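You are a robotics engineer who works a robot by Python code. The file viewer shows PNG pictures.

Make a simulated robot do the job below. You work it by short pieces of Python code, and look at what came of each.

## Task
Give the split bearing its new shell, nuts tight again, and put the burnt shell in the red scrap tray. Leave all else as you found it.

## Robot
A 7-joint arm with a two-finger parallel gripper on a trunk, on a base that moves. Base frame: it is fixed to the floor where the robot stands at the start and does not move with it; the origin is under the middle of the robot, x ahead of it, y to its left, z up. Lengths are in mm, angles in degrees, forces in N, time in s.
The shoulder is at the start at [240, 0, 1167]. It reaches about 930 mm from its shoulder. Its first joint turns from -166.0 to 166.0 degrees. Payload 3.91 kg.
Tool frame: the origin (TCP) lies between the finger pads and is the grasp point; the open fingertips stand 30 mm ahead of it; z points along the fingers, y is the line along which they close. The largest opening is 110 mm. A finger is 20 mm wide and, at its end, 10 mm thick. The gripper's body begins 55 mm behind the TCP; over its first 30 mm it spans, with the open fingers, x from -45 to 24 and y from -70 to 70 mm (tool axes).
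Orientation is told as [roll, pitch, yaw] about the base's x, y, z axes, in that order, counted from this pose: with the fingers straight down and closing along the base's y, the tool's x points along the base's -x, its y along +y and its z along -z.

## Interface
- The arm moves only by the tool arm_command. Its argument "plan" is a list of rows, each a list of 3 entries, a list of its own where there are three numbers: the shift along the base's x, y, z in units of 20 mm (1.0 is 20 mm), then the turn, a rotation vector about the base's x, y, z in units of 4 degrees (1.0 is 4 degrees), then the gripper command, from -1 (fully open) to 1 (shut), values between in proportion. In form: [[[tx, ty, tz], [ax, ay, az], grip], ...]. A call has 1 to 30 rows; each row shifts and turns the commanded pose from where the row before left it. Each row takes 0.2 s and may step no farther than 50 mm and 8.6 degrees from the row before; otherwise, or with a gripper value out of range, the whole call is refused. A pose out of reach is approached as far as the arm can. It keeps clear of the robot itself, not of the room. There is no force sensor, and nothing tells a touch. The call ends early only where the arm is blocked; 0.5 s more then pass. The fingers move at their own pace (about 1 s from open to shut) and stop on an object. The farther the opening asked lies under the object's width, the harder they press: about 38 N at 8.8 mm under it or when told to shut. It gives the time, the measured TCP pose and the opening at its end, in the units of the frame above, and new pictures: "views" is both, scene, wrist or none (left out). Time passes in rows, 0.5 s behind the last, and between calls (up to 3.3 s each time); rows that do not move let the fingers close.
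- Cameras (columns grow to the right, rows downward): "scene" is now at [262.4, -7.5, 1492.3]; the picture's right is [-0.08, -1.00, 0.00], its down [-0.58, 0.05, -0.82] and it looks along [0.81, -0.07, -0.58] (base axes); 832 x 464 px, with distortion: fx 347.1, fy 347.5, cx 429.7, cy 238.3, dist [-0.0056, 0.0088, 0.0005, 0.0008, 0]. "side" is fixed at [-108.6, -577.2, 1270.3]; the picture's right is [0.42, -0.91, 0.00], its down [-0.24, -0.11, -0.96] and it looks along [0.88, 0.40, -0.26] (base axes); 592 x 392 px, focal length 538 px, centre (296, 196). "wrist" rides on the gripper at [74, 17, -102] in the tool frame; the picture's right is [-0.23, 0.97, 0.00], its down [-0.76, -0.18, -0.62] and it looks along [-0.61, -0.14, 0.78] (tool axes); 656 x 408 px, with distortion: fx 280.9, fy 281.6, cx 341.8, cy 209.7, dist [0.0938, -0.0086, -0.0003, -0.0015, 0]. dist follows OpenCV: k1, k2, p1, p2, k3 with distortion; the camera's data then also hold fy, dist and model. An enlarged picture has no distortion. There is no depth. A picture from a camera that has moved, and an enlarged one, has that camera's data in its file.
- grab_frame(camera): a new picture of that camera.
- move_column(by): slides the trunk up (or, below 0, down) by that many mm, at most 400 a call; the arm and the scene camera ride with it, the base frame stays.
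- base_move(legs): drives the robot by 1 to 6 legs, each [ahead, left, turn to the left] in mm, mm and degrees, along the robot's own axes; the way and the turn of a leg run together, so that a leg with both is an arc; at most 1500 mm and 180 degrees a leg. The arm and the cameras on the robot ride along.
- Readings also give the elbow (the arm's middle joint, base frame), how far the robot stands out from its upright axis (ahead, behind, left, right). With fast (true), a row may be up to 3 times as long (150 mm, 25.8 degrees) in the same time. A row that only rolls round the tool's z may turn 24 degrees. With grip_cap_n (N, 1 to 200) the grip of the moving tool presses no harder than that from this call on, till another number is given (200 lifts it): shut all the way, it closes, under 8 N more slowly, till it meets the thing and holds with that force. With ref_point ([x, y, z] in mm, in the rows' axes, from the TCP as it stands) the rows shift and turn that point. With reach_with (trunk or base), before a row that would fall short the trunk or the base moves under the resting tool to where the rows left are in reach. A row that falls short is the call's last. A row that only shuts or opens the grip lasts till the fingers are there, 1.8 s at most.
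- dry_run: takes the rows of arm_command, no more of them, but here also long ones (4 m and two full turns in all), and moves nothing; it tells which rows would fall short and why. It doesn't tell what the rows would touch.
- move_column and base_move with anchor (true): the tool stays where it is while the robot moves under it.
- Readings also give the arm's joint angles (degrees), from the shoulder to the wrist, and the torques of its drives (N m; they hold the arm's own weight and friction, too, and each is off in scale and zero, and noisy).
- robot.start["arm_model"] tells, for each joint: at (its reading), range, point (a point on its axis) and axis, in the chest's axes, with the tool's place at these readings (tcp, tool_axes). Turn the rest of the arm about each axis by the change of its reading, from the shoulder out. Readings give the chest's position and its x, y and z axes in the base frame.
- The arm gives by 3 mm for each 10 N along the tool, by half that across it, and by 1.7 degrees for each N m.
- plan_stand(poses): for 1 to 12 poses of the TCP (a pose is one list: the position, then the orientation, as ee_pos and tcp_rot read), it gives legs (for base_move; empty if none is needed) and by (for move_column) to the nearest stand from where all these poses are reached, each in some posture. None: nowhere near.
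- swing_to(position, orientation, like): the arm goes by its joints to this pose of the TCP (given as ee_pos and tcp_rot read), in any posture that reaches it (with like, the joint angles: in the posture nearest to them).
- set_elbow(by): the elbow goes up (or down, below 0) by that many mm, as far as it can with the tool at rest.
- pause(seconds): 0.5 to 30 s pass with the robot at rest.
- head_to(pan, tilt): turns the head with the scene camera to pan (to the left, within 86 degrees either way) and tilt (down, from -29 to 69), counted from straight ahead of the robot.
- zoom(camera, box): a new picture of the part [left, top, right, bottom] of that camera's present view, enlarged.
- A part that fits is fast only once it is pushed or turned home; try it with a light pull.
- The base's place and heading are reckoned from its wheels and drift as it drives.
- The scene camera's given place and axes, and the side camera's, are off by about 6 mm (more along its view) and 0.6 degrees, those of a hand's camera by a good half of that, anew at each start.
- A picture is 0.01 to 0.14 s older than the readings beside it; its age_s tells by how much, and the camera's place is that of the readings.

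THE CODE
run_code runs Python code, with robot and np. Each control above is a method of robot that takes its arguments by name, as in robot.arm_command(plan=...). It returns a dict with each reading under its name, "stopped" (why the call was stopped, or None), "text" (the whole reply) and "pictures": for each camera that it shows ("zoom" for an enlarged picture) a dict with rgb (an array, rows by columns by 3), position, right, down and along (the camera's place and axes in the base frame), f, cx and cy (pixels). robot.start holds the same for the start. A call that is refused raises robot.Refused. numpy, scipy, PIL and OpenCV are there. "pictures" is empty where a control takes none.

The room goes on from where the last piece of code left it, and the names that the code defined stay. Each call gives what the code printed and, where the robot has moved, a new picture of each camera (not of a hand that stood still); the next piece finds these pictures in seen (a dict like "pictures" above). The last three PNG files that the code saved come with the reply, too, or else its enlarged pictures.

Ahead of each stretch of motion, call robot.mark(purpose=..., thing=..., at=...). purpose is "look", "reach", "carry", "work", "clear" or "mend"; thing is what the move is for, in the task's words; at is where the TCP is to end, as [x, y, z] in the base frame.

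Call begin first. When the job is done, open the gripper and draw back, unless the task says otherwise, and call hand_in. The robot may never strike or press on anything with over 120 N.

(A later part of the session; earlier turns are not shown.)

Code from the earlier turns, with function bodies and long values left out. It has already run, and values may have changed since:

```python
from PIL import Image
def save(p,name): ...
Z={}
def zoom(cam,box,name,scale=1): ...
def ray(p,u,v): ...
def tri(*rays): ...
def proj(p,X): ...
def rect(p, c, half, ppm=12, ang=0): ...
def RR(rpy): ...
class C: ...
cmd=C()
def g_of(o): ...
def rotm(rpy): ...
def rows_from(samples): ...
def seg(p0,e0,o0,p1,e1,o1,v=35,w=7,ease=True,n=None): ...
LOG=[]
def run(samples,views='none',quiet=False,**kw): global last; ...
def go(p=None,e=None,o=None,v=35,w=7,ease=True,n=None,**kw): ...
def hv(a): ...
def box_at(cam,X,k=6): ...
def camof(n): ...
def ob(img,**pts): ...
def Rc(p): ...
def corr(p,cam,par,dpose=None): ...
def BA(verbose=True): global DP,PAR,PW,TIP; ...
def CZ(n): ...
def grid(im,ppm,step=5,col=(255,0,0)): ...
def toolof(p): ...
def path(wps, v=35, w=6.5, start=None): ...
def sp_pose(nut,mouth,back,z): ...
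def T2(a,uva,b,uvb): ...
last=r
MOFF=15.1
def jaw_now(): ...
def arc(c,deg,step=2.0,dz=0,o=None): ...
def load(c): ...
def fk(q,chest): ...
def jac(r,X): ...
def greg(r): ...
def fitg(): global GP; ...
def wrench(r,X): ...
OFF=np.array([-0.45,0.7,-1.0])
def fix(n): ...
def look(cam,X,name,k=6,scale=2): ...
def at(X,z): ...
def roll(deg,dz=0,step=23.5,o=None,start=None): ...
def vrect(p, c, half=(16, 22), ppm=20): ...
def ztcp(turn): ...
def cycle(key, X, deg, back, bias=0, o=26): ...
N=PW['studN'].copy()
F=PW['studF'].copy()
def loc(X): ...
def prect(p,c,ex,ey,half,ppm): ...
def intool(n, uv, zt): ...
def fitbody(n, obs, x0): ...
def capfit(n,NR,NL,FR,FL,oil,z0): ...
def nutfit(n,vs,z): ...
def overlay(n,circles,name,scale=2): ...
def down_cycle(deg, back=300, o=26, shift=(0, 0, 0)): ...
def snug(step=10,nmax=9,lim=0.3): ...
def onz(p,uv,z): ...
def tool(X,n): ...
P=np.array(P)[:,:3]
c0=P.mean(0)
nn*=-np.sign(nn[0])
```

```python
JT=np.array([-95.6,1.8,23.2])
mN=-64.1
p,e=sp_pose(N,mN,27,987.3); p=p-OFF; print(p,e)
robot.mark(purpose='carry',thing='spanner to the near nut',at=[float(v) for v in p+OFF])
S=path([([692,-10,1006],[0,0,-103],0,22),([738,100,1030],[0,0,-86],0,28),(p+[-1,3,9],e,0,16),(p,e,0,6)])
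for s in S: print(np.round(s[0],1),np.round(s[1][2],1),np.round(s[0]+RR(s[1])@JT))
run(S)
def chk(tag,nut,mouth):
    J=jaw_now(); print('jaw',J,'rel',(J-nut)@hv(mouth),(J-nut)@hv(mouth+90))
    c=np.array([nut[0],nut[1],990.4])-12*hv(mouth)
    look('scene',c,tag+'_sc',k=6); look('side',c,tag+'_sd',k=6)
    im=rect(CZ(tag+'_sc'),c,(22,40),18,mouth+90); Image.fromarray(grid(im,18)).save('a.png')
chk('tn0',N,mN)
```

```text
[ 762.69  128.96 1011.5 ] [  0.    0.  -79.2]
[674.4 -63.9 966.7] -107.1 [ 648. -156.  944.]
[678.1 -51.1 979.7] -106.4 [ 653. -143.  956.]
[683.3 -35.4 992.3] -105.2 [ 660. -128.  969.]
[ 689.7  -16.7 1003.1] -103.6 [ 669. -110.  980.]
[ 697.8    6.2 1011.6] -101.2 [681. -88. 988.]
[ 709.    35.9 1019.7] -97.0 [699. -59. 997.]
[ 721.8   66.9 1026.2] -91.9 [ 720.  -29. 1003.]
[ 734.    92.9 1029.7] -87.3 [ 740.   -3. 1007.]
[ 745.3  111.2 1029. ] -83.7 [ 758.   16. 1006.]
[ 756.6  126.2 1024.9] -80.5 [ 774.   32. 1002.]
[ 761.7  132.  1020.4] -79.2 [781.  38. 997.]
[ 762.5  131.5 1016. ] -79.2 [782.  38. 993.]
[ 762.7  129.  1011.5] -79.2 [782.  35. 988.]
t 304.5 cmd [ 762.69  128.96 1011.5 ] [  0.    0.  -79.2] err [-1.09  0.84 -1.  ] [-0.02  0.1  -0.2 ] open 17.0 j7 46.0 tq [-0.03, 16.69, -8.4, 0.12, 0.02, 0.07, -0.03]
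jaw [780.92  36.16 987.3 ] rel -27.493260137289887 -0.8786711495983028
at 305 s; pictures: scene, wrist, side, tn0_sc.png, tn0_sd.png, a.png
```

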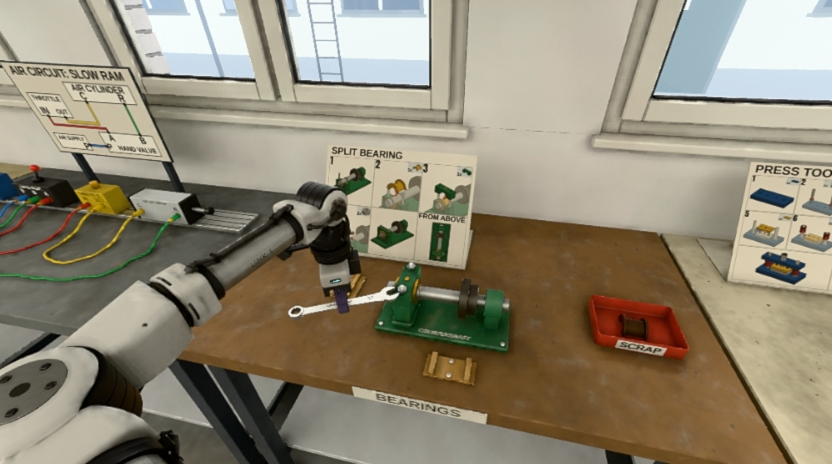

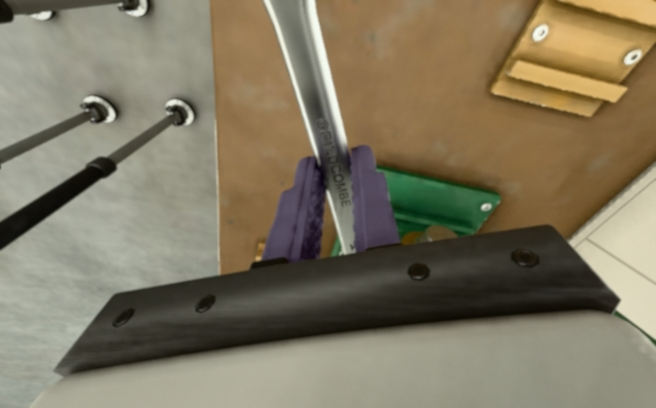

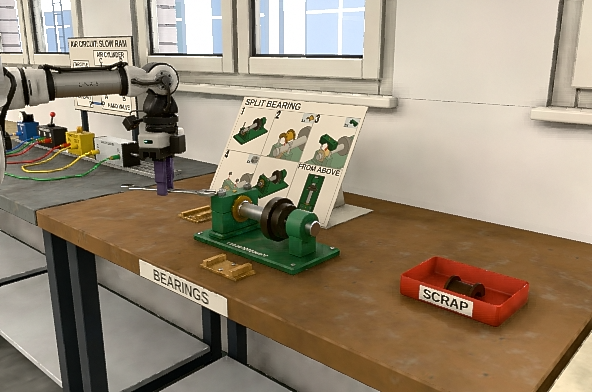

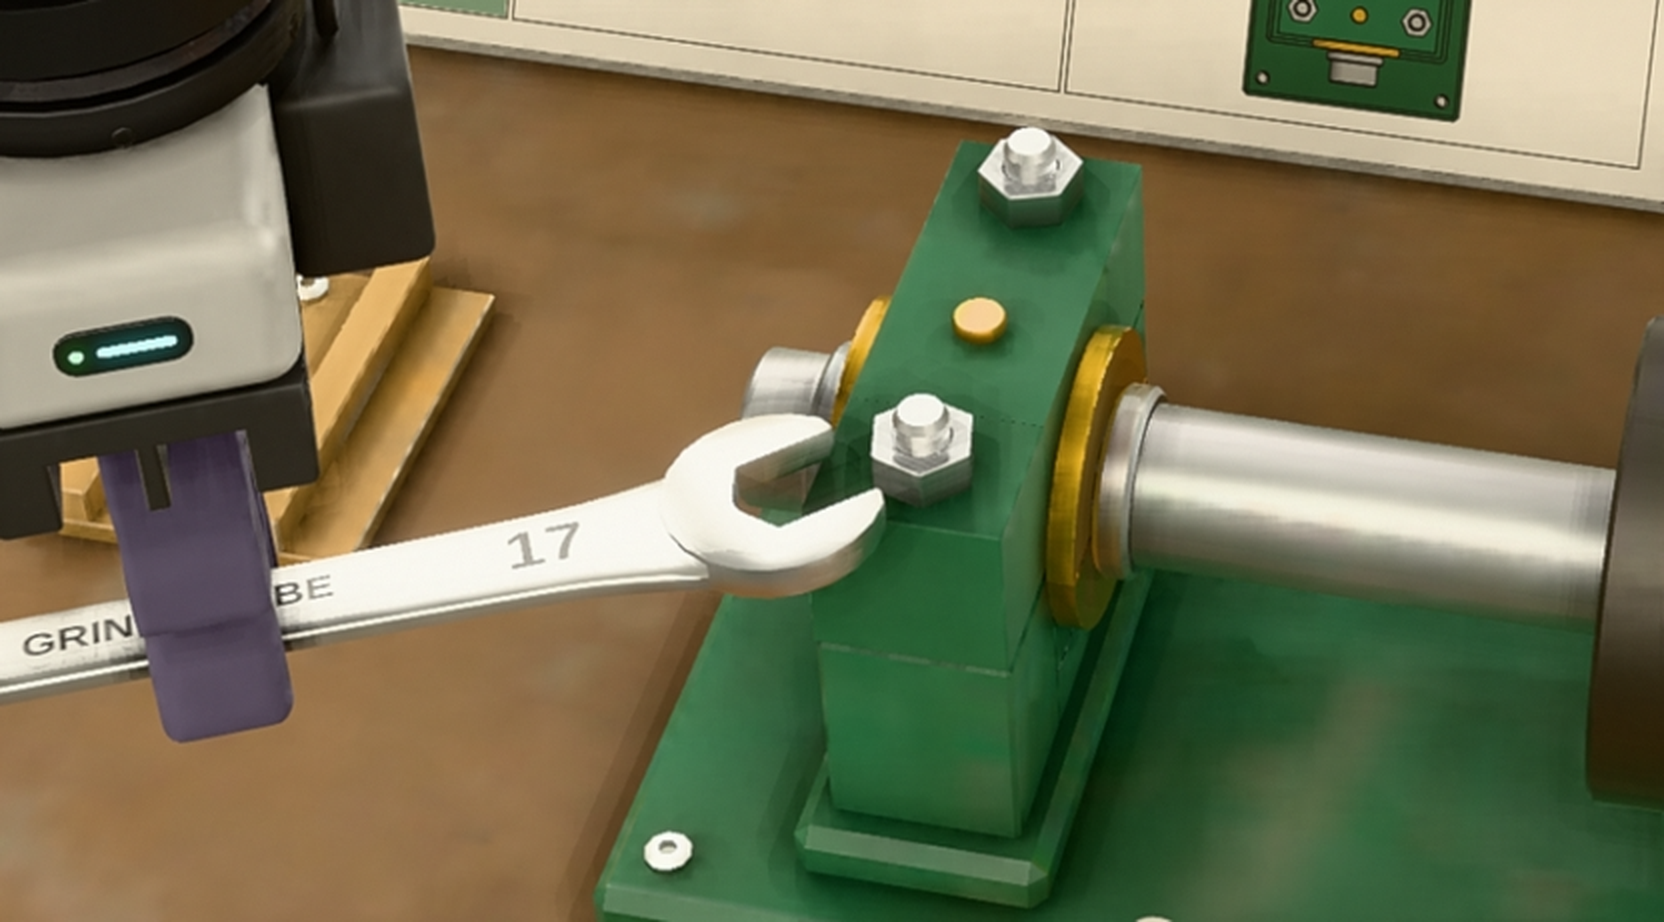

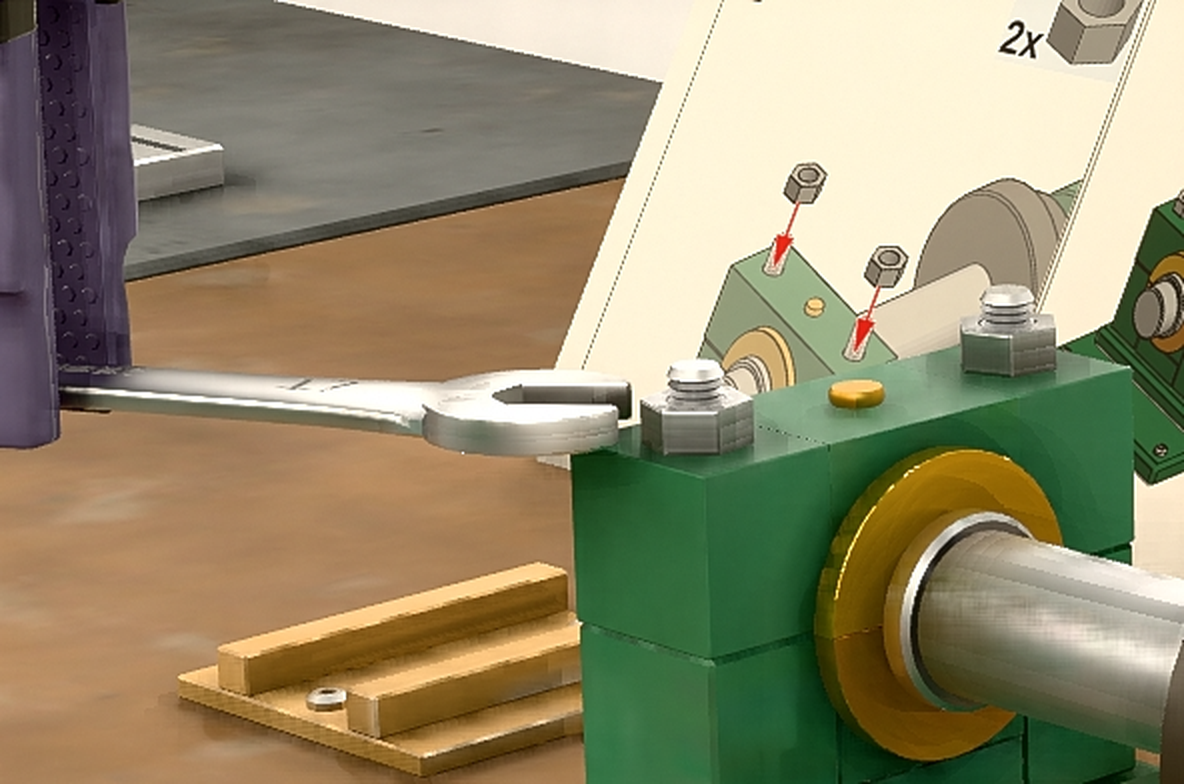

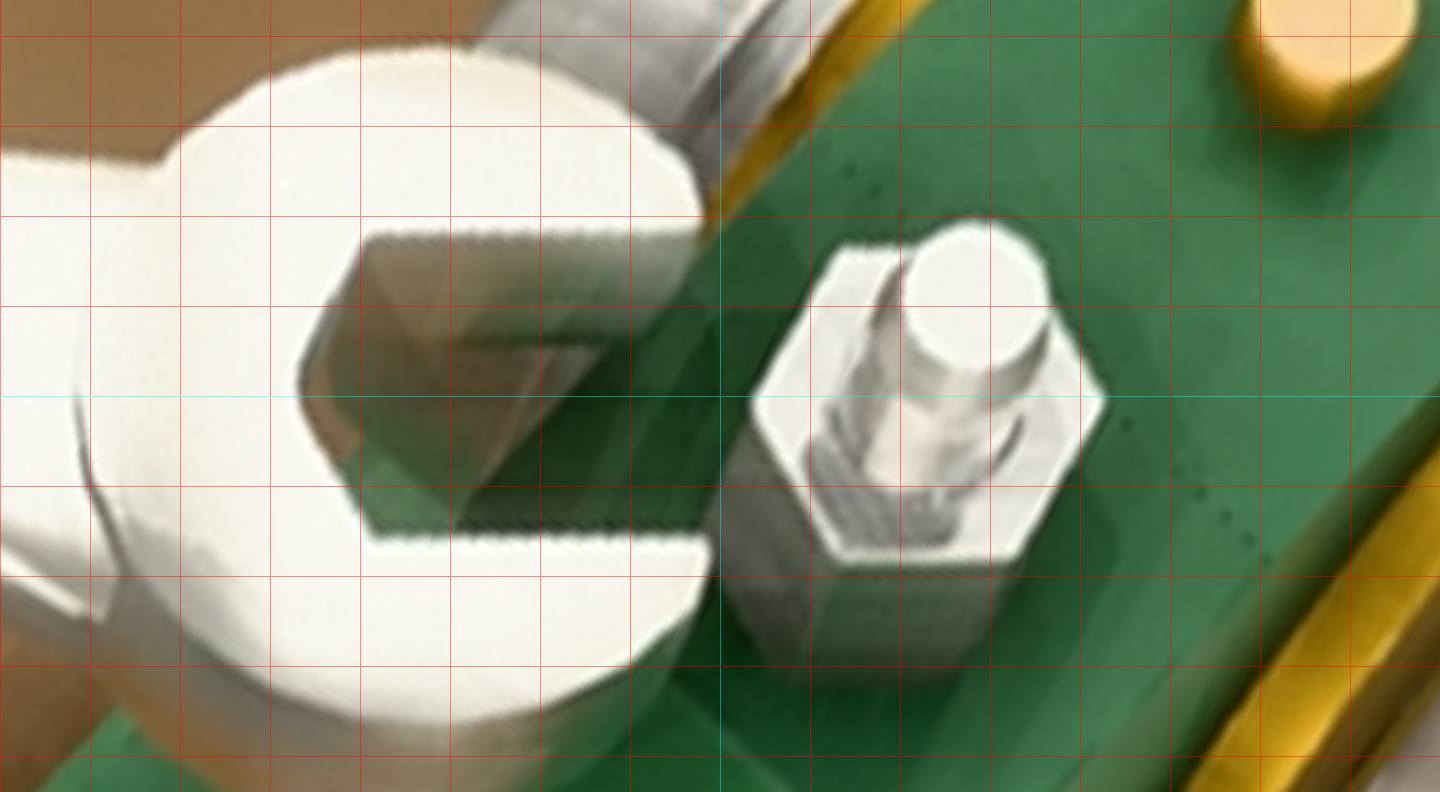

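```python
def rel(X,nut,m): d=np.array(X[:3])-nut; return np.array([d@hv(m),d@hv(m+90),X[2]])
for nm,a,b in [('far tip',(833,431),(629,383)),('near tip',(879,488),(614,406)),('far corner',(737,466),(522,386)),('nut vx near',(919,476),(666,411)),('nut vx right',(972,455),(720,413)),('stud top',(921,410),(694,366))]:
    x=T2('tn0_sc',a,'tn0_sd',b); print(nm,x,rel(x,N,mN),tool(x,'tn0_sc'))
im=Image.fromarray(Z['tn0_sd']['rgb']).crop((200,165,400,245)).resize((1600,640),Image.BICUBIC); im.save('a.png')
```

```text
far tip [795.74  27.3  990.55   0.24] [-13.05   8.58 990.55] [-106.89   14.07   19.94]
near tip [779.86  19.58 991.31   0.15] [-13.04  -9.07 991.31] [-111.52   -2.97   19.19]
far corner [788.25  44.02 990.21   0.25] [-31.36   9.15 990.21] [-89.07   9.82  20.28]
nut vx near [784.33  12.5  989.82   0.38] [ -4.72  -8.14 989.82] [-119.31    0.11   20.68]
nut vx right [788.14   3.58 989.86   0.08] [  4.97  -8.61 989.86] [-128.78    2.19   20.64]
stud top [793.49  11.99 996.04   0.1 ] [ -0.26  -0.12 996.04] [-121.51    9.01   14.45]
at 305 s; pictures: a.png
```

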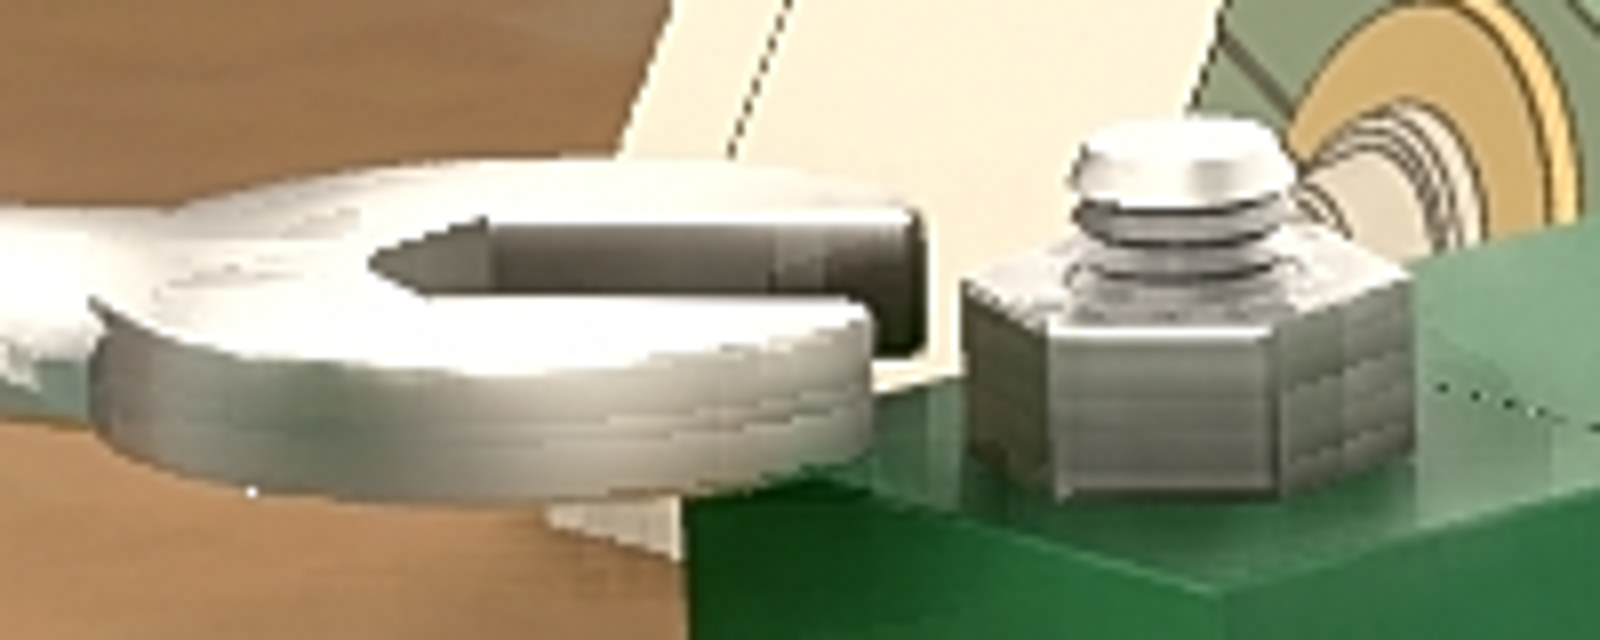

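```python
JT=np.array([-95.9,2.3,23.1])
pin=cmd.p+25.8*hv(mN)+[0,0,-0.3]-0.2*hv(mN+90)
robot.mark(purpose='work',thing='near nut: set the spanner on and tighten',at=[float(v) for v in pin+OFF])
go(pin,v=4.5)
chk('tn1',N,mN); print(wrench(last,np.array(last['ee_pos'])))
```

```text
t 306.4 cmd [ 773.78  105.67 1011.2 ] [  0.    0.  -79.2] err [-0.58 -0.47 -0.5 ] [-0.05  0.29 -0.5 ] open 17.0 j7 44.5 tq [0.4, 17.64, -8.45, 0.01, 0.19, 0.56, -0.19]
jaw [792.49  11.24 987.59] rel -0.019942147286638016 -1.350668057690378
[ 3.91 -1.13  1.49  0.12  0.35  0.13]
at 306 s; pictures: scene, wrist, side, tn1_sc.png, tn1_sd.png, a.png
```

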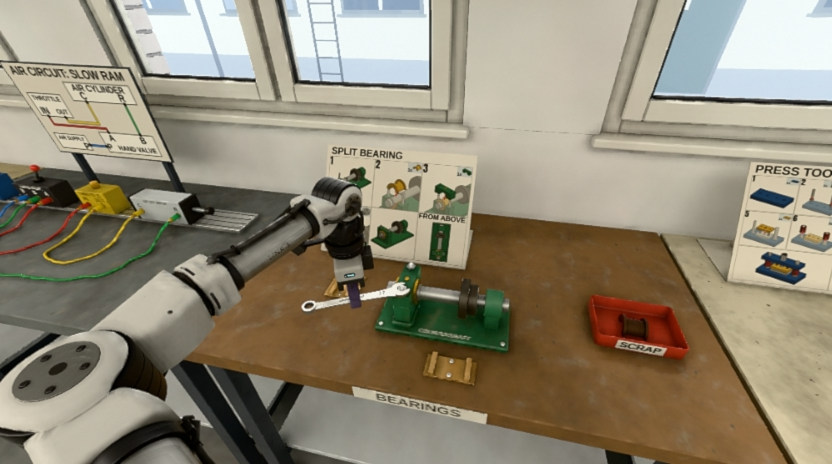

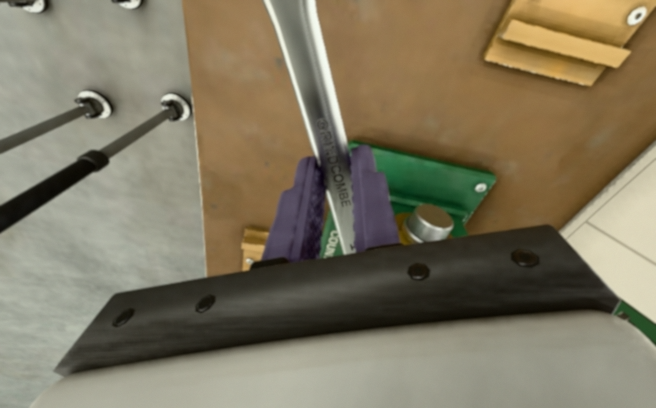

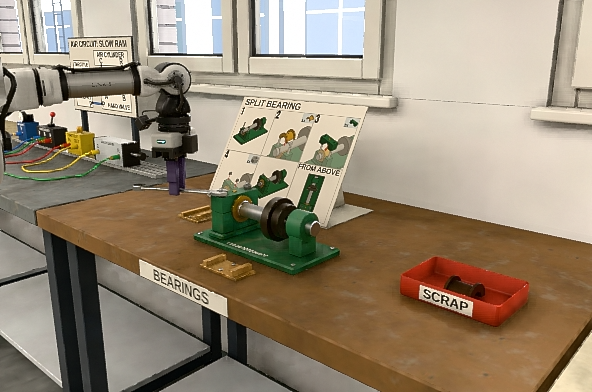

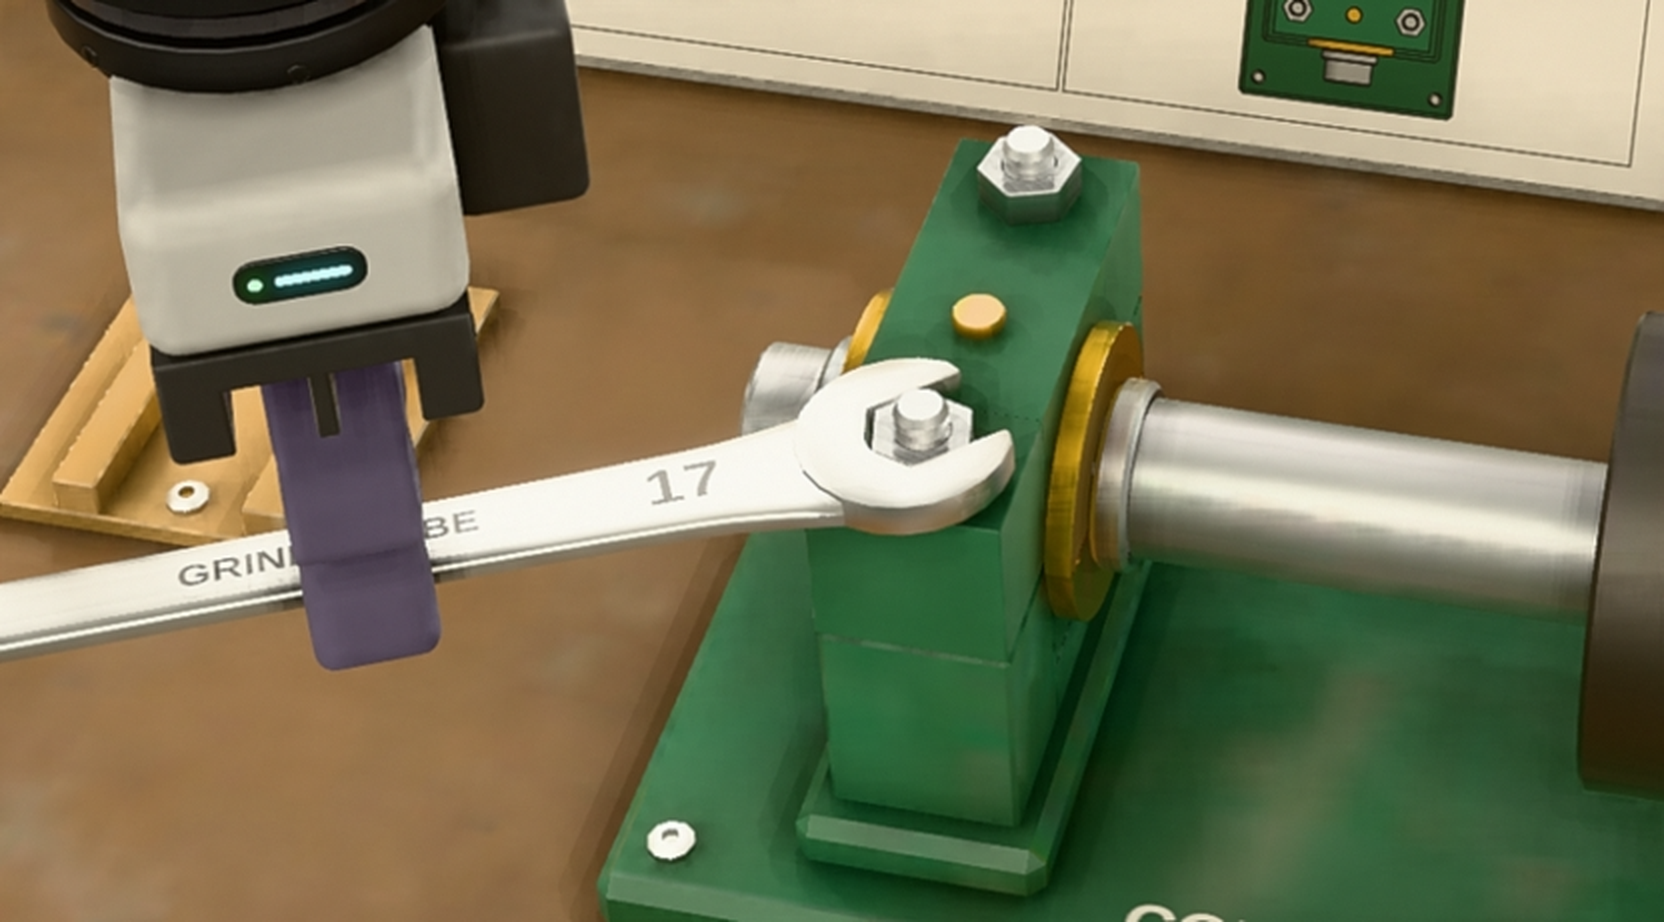

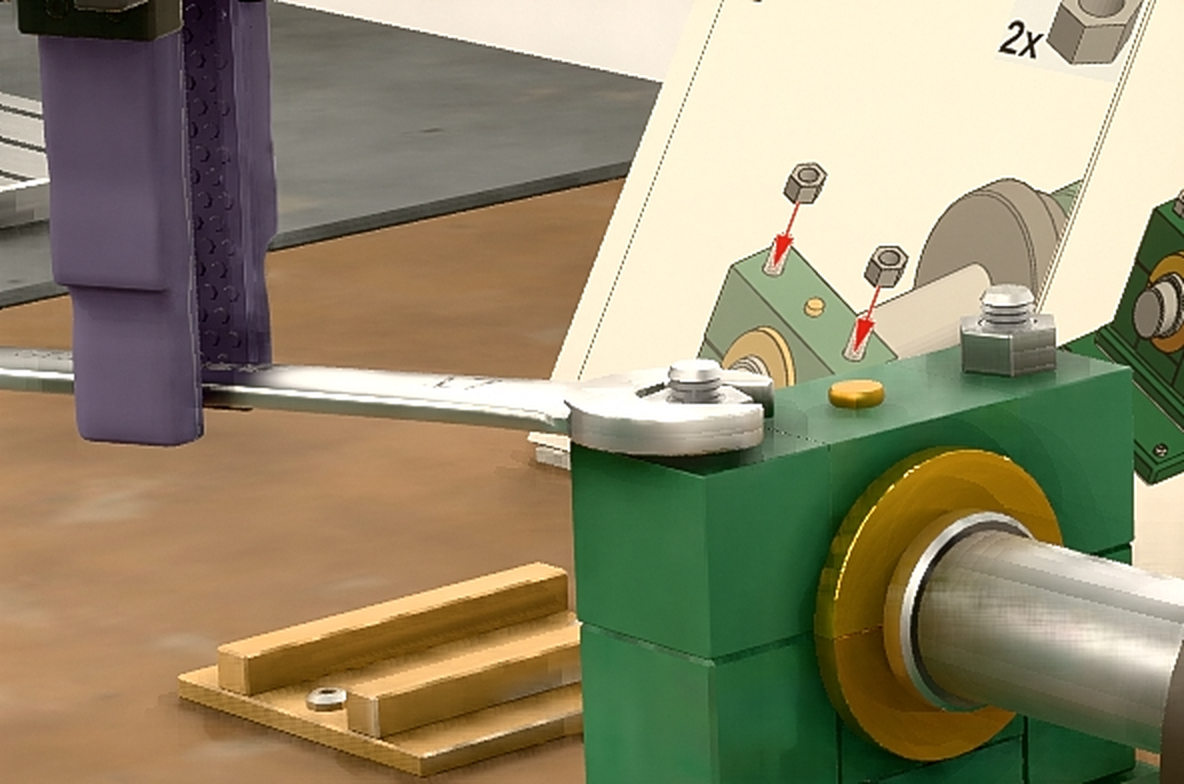

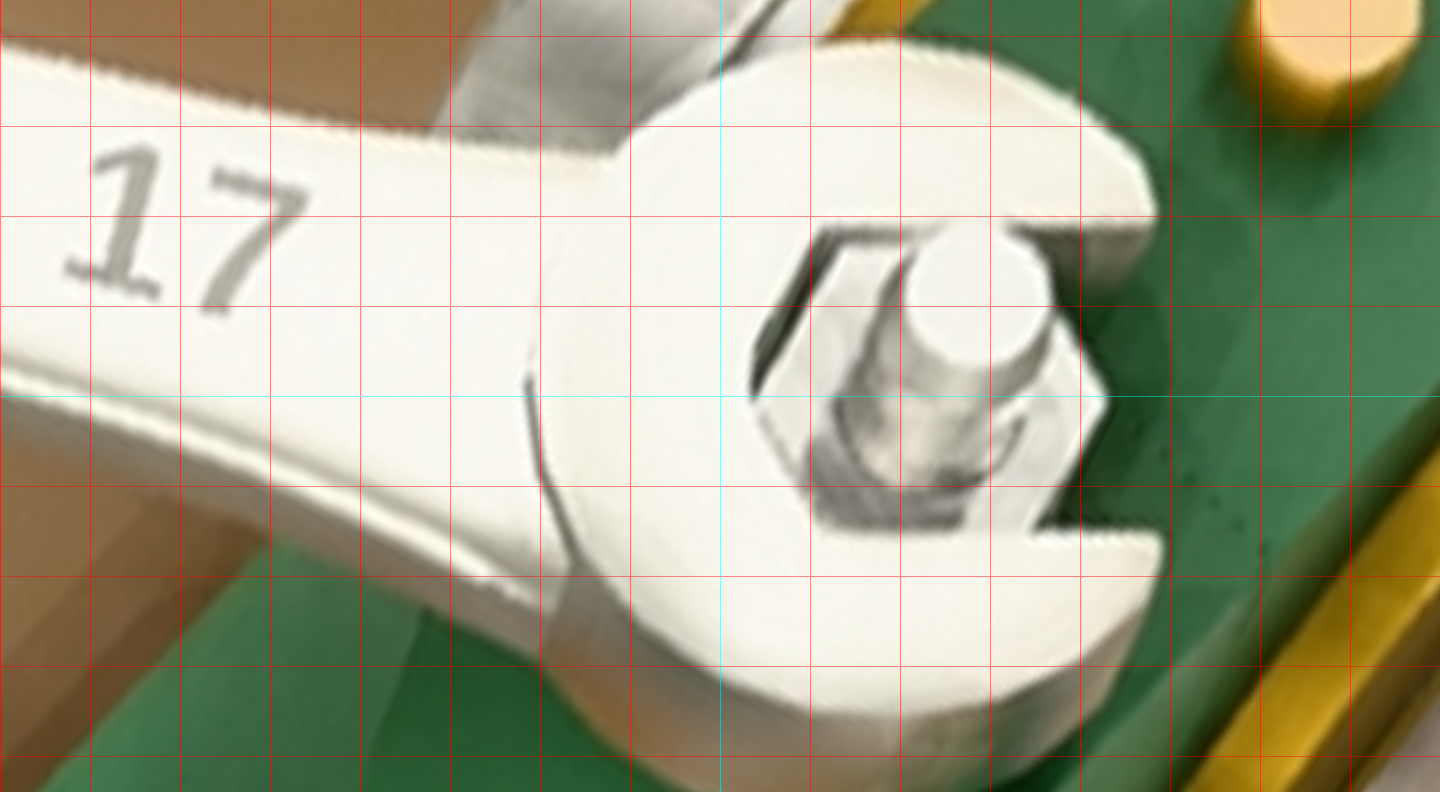

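```python
piv=cmd.p+RR(cmd.rpy)@JT; print(piv)
def tq(nut):
    X=np.array([nut[0],nut[1],987.]); w=wrench(last,X); w2=wrench(last,np.array(last['ee_pos']))
    J=jaw_now(); print('  about nut',w,' at tcp',w2,' jaw off',J-X,'yaw',last['tcp_rot'][2])
    return w[5]
tq(N)
def turn(piv,deg,step,push=0,dz=0):
    S=arc(piv,deg,step,dz); n=len(S); out=[]
    for i,(p,e,o) in enumerate(S): out.append((p+push*min(1,2*(i+1)/n)*hv(e[2]+MOFF),e,o))
    run(out); load(piv)
turn(piv,-16,2.7,push=0.6,dz=-0.7); tq(N)
piv=cmd.p+RR(cmd.rpy)@JT
def chk2(tag,nut):
    m=last['tcp_rot'][2]+MOFF
    c=np.array([nut[0],nut[1],990.4])-12*hv(m)
    look('scene',c,tag+'_sc',k=6,scale=0); look('side',c,tag+'_sd',k=6)
    im=rect(CZ(tag+'_sc'),c,(22,40),18,m+90); Image.fromarray(grid(im,18)).save('a.png')
chk2('tn2',N)
```

```text
[794.01  11.9  988.1 ]
  about nut [ 3.89 -1.13  1.49  0.28  0.47 -0.21]  at tcp [ 3.91 -1.13  1.49  0.12  0.35  0.13]  jaw off [-1.22 -0.57  0.59] yaw -79.7
t 308.1 cmd [ 800.51  107.02 1010.5 ] [  0.    0.  -95.2] err [-2.31  1.88  1.6 ] [0.33 0.37 0.4 ] open 17.0 j7 62.3 tq [3.58, 17.16, -8.64, 0.45, 0.29, 2.22, 0.2]
  lag tan 2.4 rad 1.7 z 1.6 yaw 0.4 open 17.0
  about nut [11.1  -4.65 -1.76  0.01  0.65 -1.34]  at tcp [11.17 -4.65 -1.75  0.06  0.38 -0.24]  jaw off [-1.4   1.47  1.48] yaw -94.8
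at 308 s; pictures: scene, wrist, side, tn2_sd.png, a.png
```

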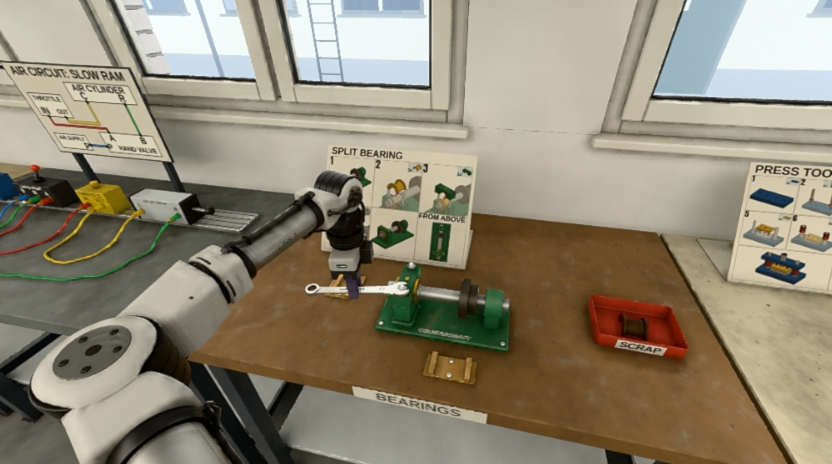

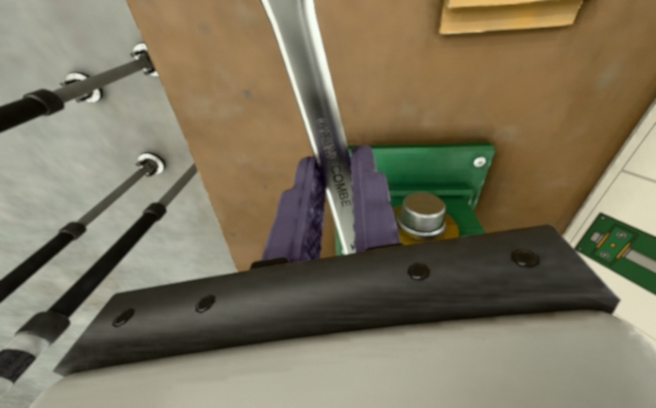

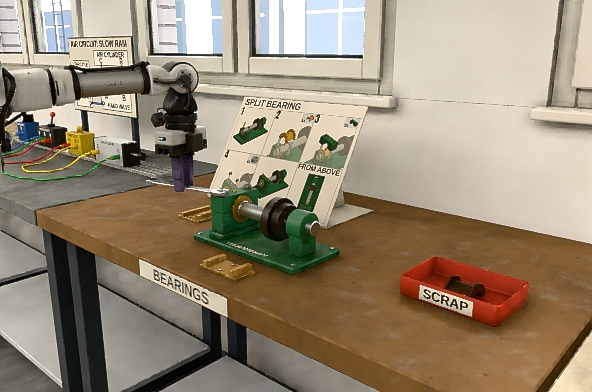

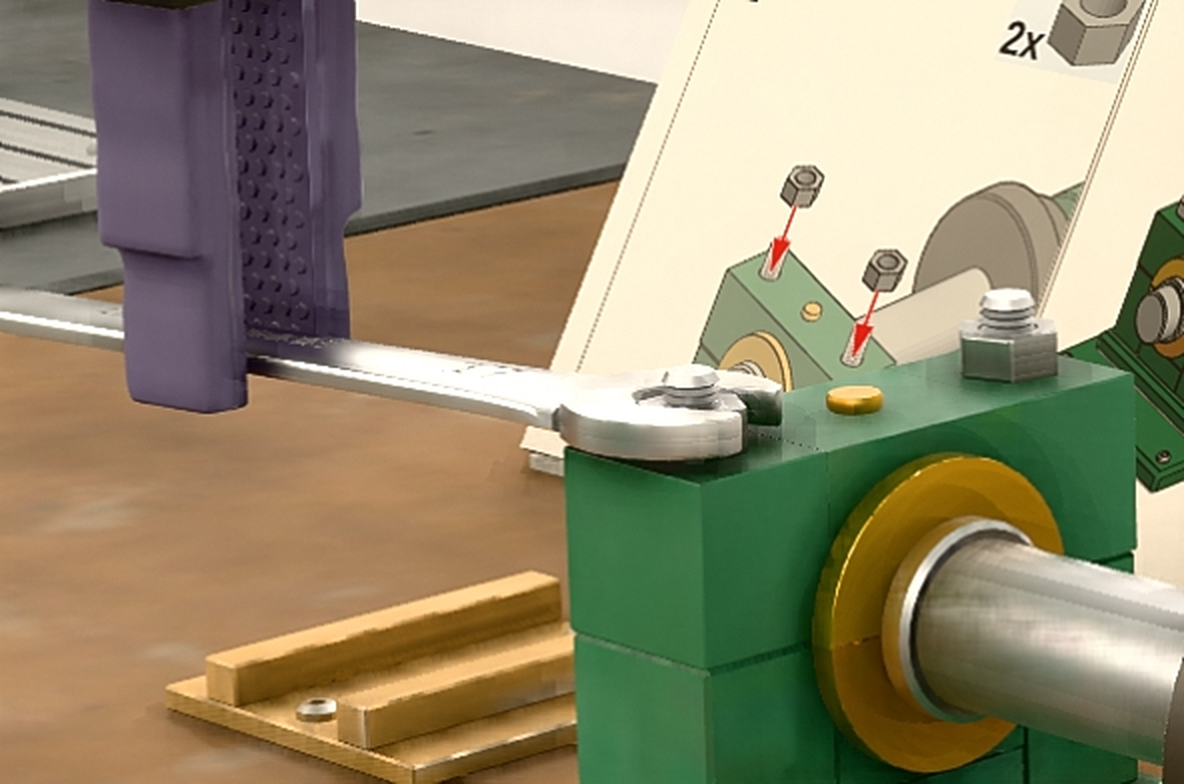

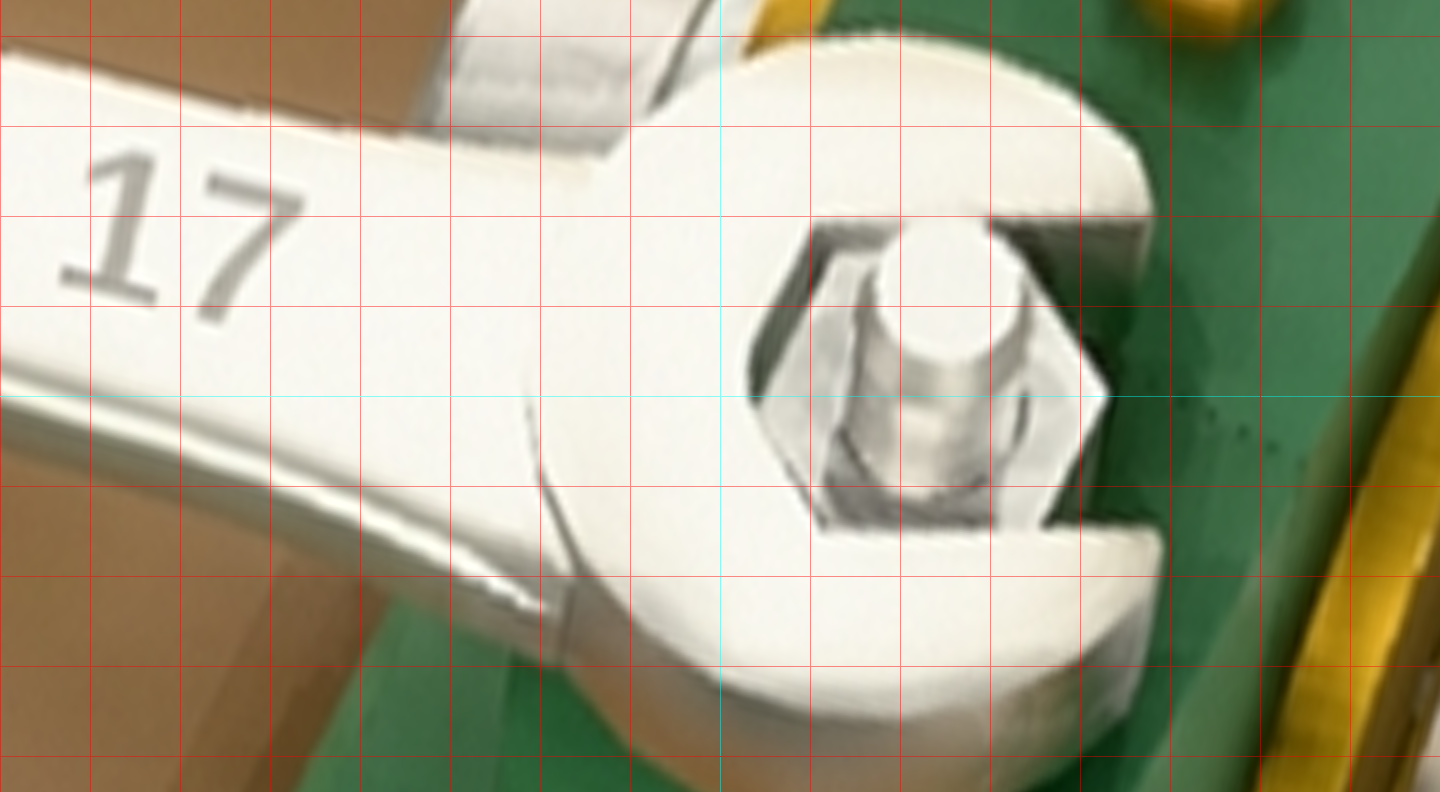

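```python
for i in [8,9,10,11]:
    r=LOG[i][3]; print(i,LOG[i][1][2],r['tcp_rot'][2],wrench(r,[N[0],N[1],987.]))
for i in range(12,19):
    r=LOG[i][3]; print(i,LOG[i][1][2],r['tcp_rot'][2],wrench(r,[F[0],F[1],987.]))
print(last['text'])
```

```text
8 -92.1 -92.1 [-1.31 -0.52  0.88  0.24 -0.35  0.21]
9 -92.1 -92.1 [ 2.07 -1.33  0.91  0.05  0.19 -0.09]
10 -80.1 -80.3 [ 3.21 -0.52  0.19  0.18  0.62 -0.14]
11 -50.099999999999994 -50.4 [ 6.76  0.77  1.04  0.15  0.9  -0.22]
12 -92.10000000000001 -92.0 [-2.38  0.02  1.58  0.16 -0.58  0.32]
13 -92.10000000000001 -92.3 [-1.47 -0.33  0.43 -0.06 -0.64  0.3 ]
14 -89.60000000000001 -90.2 [-0.67  0.5   1.81  0.09 -0.03  0.31]
15 -87.10000000000001 -87.5 [ 4.01 -0.5   2.57  0.09  1.06 -0.13]
16 -84.60000000000001 -84.8 [ 2.74 -0.71  1.8   0.03  0.99 -0.17]
17 -82.10000000000001 -82.2 [-0.95  1.11  1.52 -0.11  0.13  0.14]
18 -57.10000000000001 -57.2 [-0.14  2.05  2.71 -0.02  0.07  0.08]
time: 308.1
ee_pos: [798.2, 108.9, 1012.1]
tcp_rot: [-0.4, 0.3, -94.8]
opening: 17.0
joint angles: [-54.3, 94.5, 87.9, 86.7, -94.3, -92.8, 62.3]
joint torques: [3.58, 17.16, -8.64, 0.45, 0.29, 2.22, 0.2]
elbow: [478.1, 270.7, 1200.9]
joints allow a turn about the tool's z of: [110.0, -240.0]
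trunk travel left (down, up): [-682.0, 0.0]
robot x, y, heading: [-0.4, -2.5, -0.1]
stands out: [857.0, 340.0, 340.0, 340.0]
chest position: [140.0, -0.8, 1169.9]
chest axes: [[1.0, 0.0002, 0.0008], [-0.0002, 1.0, -0.0003], [-0.0008, 0.0003, 1.0]]
head pan, tilt: [-4.6, 35.4]
at 308 s; pictures: none, as the robot has not moved
```

```python
turn(piv,-6,2.0,push=0.4,dz=-0.3); tq(N)
piv=cmd.p+RR(cmd.rpy)@JT
chk2('tn3',N)
ims=[grid(rect(CZ(n),[N[0],N[1],990.1],(14,14),19,0),19) for n in ['tn1_sc','tn2_sc','tn3_sc']]
Image.fromarray(np.hstack(ims)).save('b.png')
```

```text
t 309.1 cmd [ 810.51  105.43 1010.2 ] [   0.     0.  -101.2] err [-3.21  1.27  1.4 ] [0.15 0.28 0.7 ] open 16.9 j7 69.0 tq [4.43, 17.37, -8.41, 1.12, 0.16, 2.59, 0.09]
  lag tan 3.4 rad 0.7 z 1.4 yaw 0.7 open 16.9
  about nut [ 9.81 -6.52 -2.79  0.08  0.14 -1.18]  at tcp [ 9.88 -6.52 -2.79  0.19 -0.13 -0.16]  jaw off [-1.74  0.24  1.32] yaw -100.5
at 309 s; pictures: scene, wrist, side, tn3_sd.png, a.png, b.png
```

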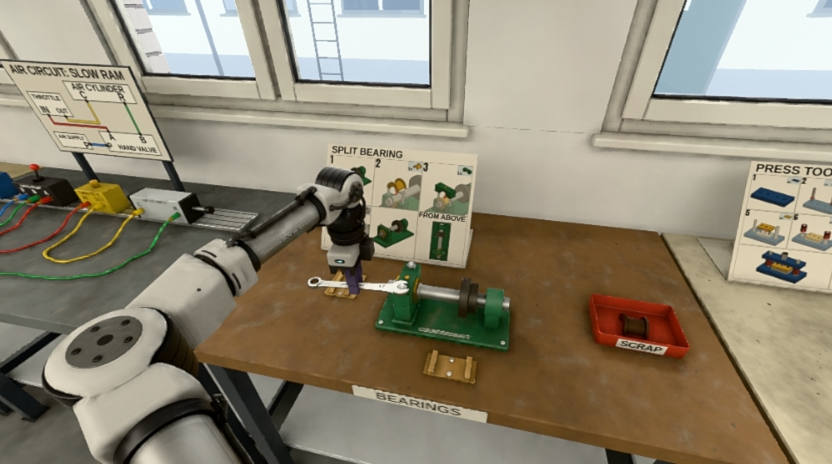

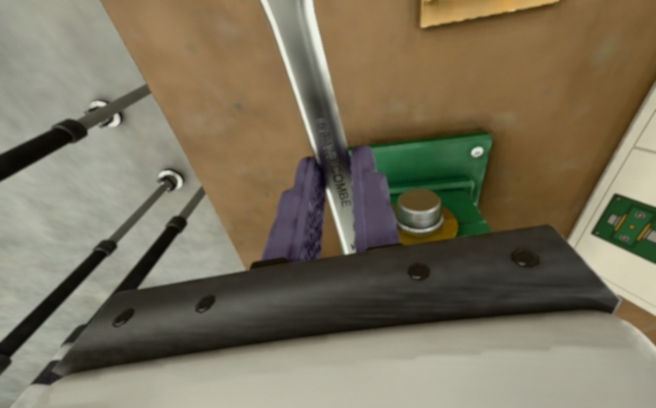

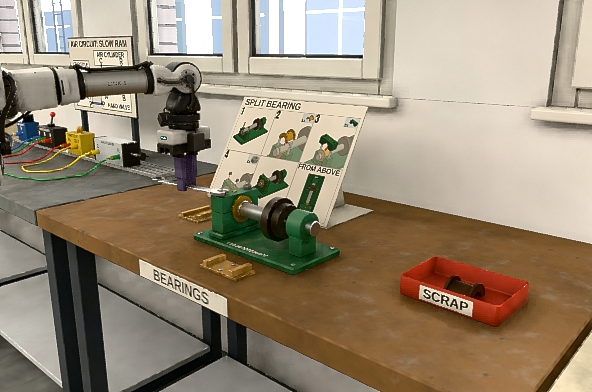

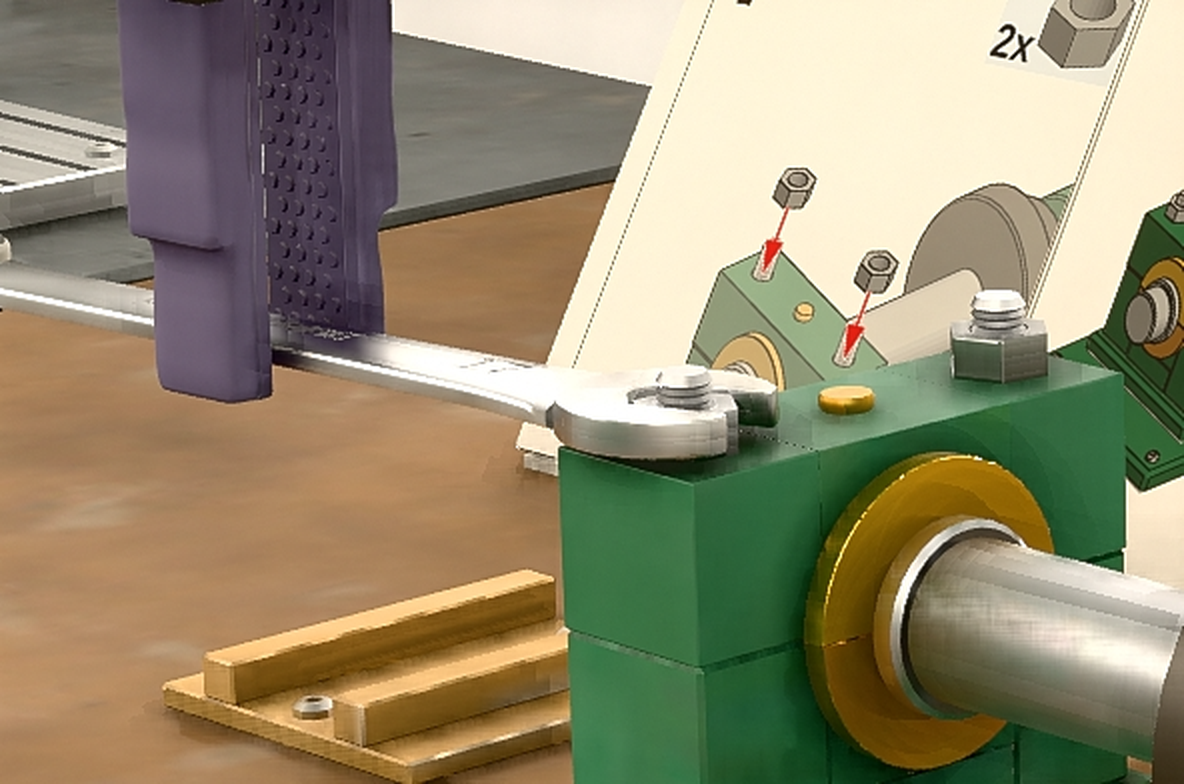

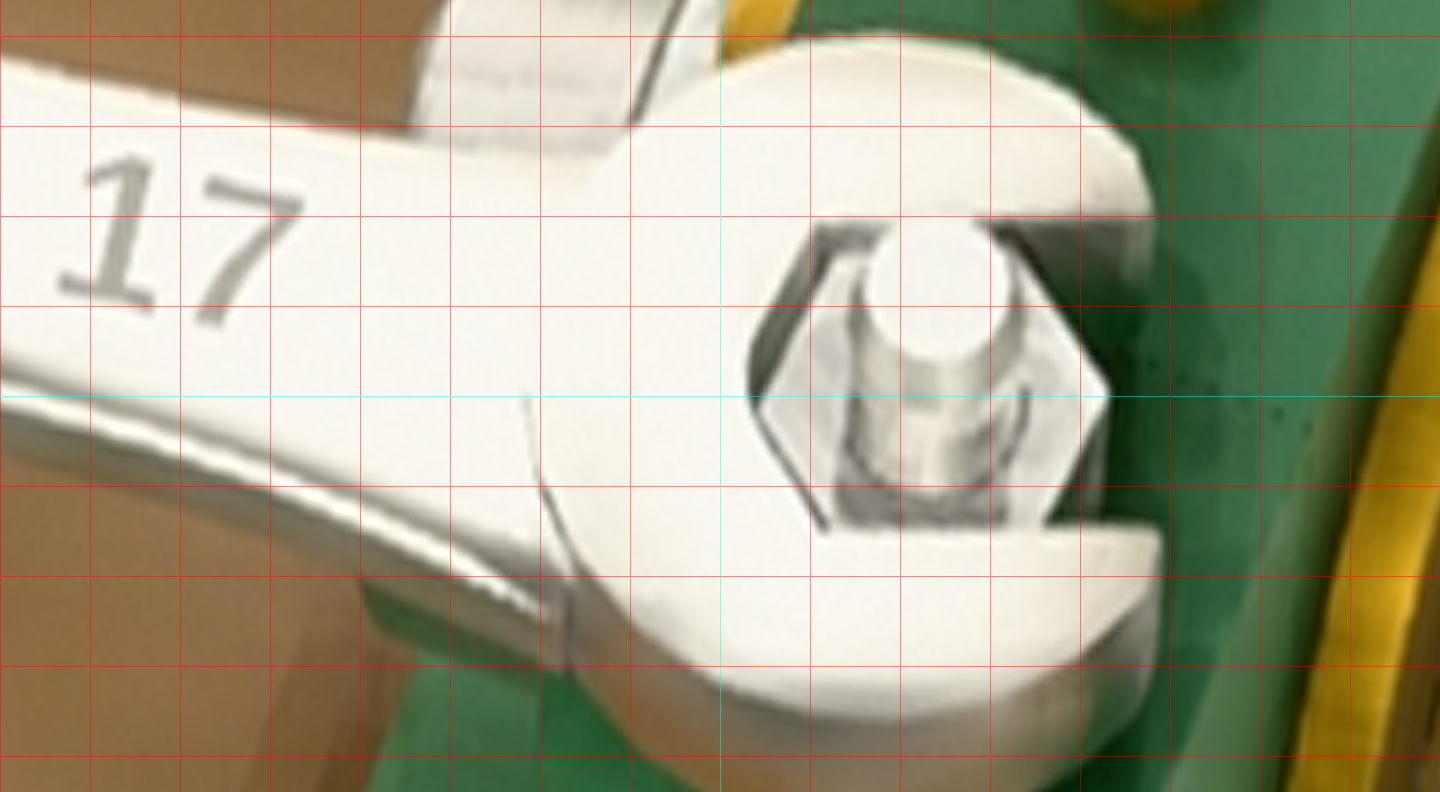

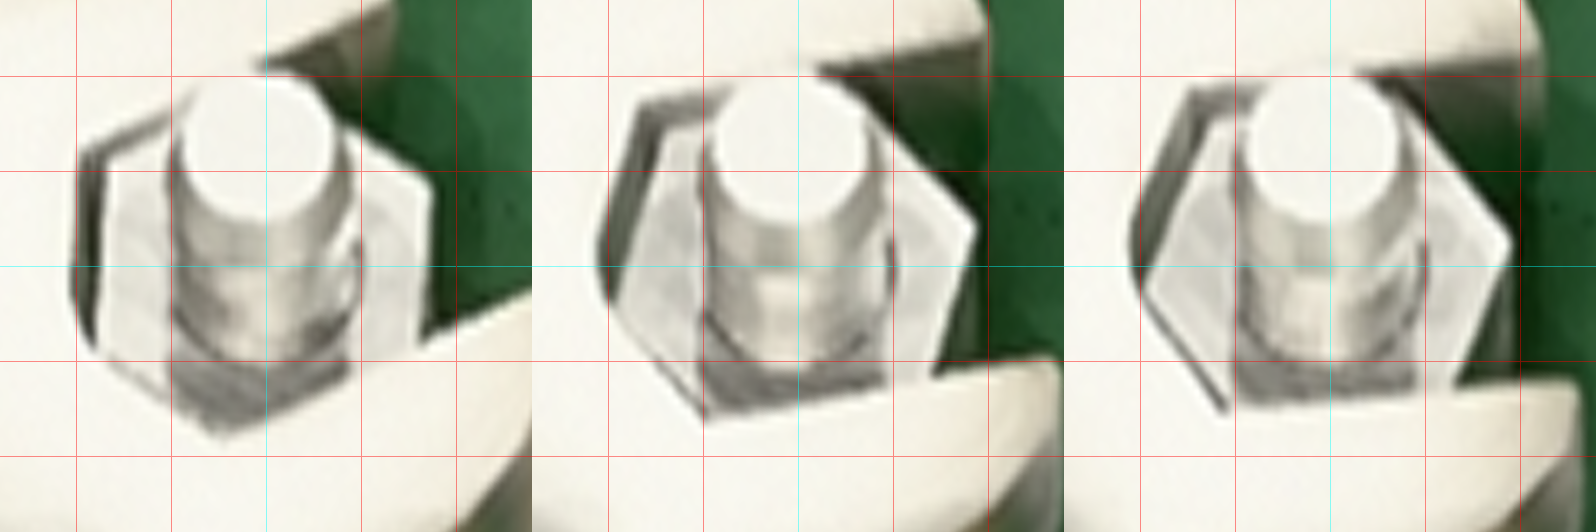

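```python
for k in range(3):
    turn(piv,-6,2.0,push=0.2,dz=-0.1); t=tq(N)
    piv=cmd.p+RR(cmd.rpy)@JT
    if t<-2.0 or last['opening']>17.8 or last['opening']<16.4: break
chk2('tn4',N)
ims=[grid(rect(CZ(n),[N[0],N[1],990.1],(14,14),19,0),19) for n in ['tn2_sc','tn3_sc','tn4_sc']]
Image.fromarray(np.hstack(ims)).save('b.png')
```

```text
t 310.0 cmd [ 820.29  103.   1010.1 ] [   0.     0.  -107.2] err [-1.99  3.5   2.2 ] [0.25 0.13 0.7 ] open 16.9 j7 75.7 tq [4.41, 17.03, -8.61, 1.15, 0.27, 2.85, 0.19]
  lag tan 2.9 rad 2.8 z 2.2 yaw 0.7 open 16.9
  about nut [10.37 -6.11 -3.47 -0.1   0.   -1.38]  at tcp [10.45 -6.11 -3.47  0.08 -0.33 -0.24]  jaw off [-0.5   2.19  1.86] yaw -106.5
t 310.9 cmd [ 829.77   99.56 1010.  ] [   0.     0.  -113.2] err [-3.67  3.84  2.1 ] [0.23 0.55 0.9 ] open 16.9 j7 82.5 tq [4.38, 17.21, -9.11, 1.58, 0.02, 2.83, 0.36]
  lag tan 4.8 rad 2.2 z 2.1 yaw 0.9 open 16.9
  about nut [ 9.05 -5.96 -2.68 -0.22 -0.18 -1.44]  at tcp [ 9.13 -5.96 -2.67 -0.12 -0.48 -0.42]  jaw off [-2.1   2.08  1.98] yaw -112.3
t 312.0 cmd [ 838.83   95.15 1009.9 ] [   0.     0.  -119.2] err [-3.93  3.55  1.8 ] [0.33 0.39 0.9 ] open 16.9 j7 89.0 tq [5.71, 16.82, -8.6, 1.81, -0.18, 3.33, 0.45]
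  lag tan 5.1 rad 1.3 z 1.8 yaw 0.9 open 16.9
  about nut [11.96 -7.52 -4.55 -0.41  0.24 -1.87]  at tcp [12.07 -7.52 -4.54 -0.2  -0.22 -0.52]  jaw off [-2.41  1.5   1.41] yaw -118.3
at 312 s; pictures: scene, wrist, side, tn4_sd.png, a.png, b.png
```

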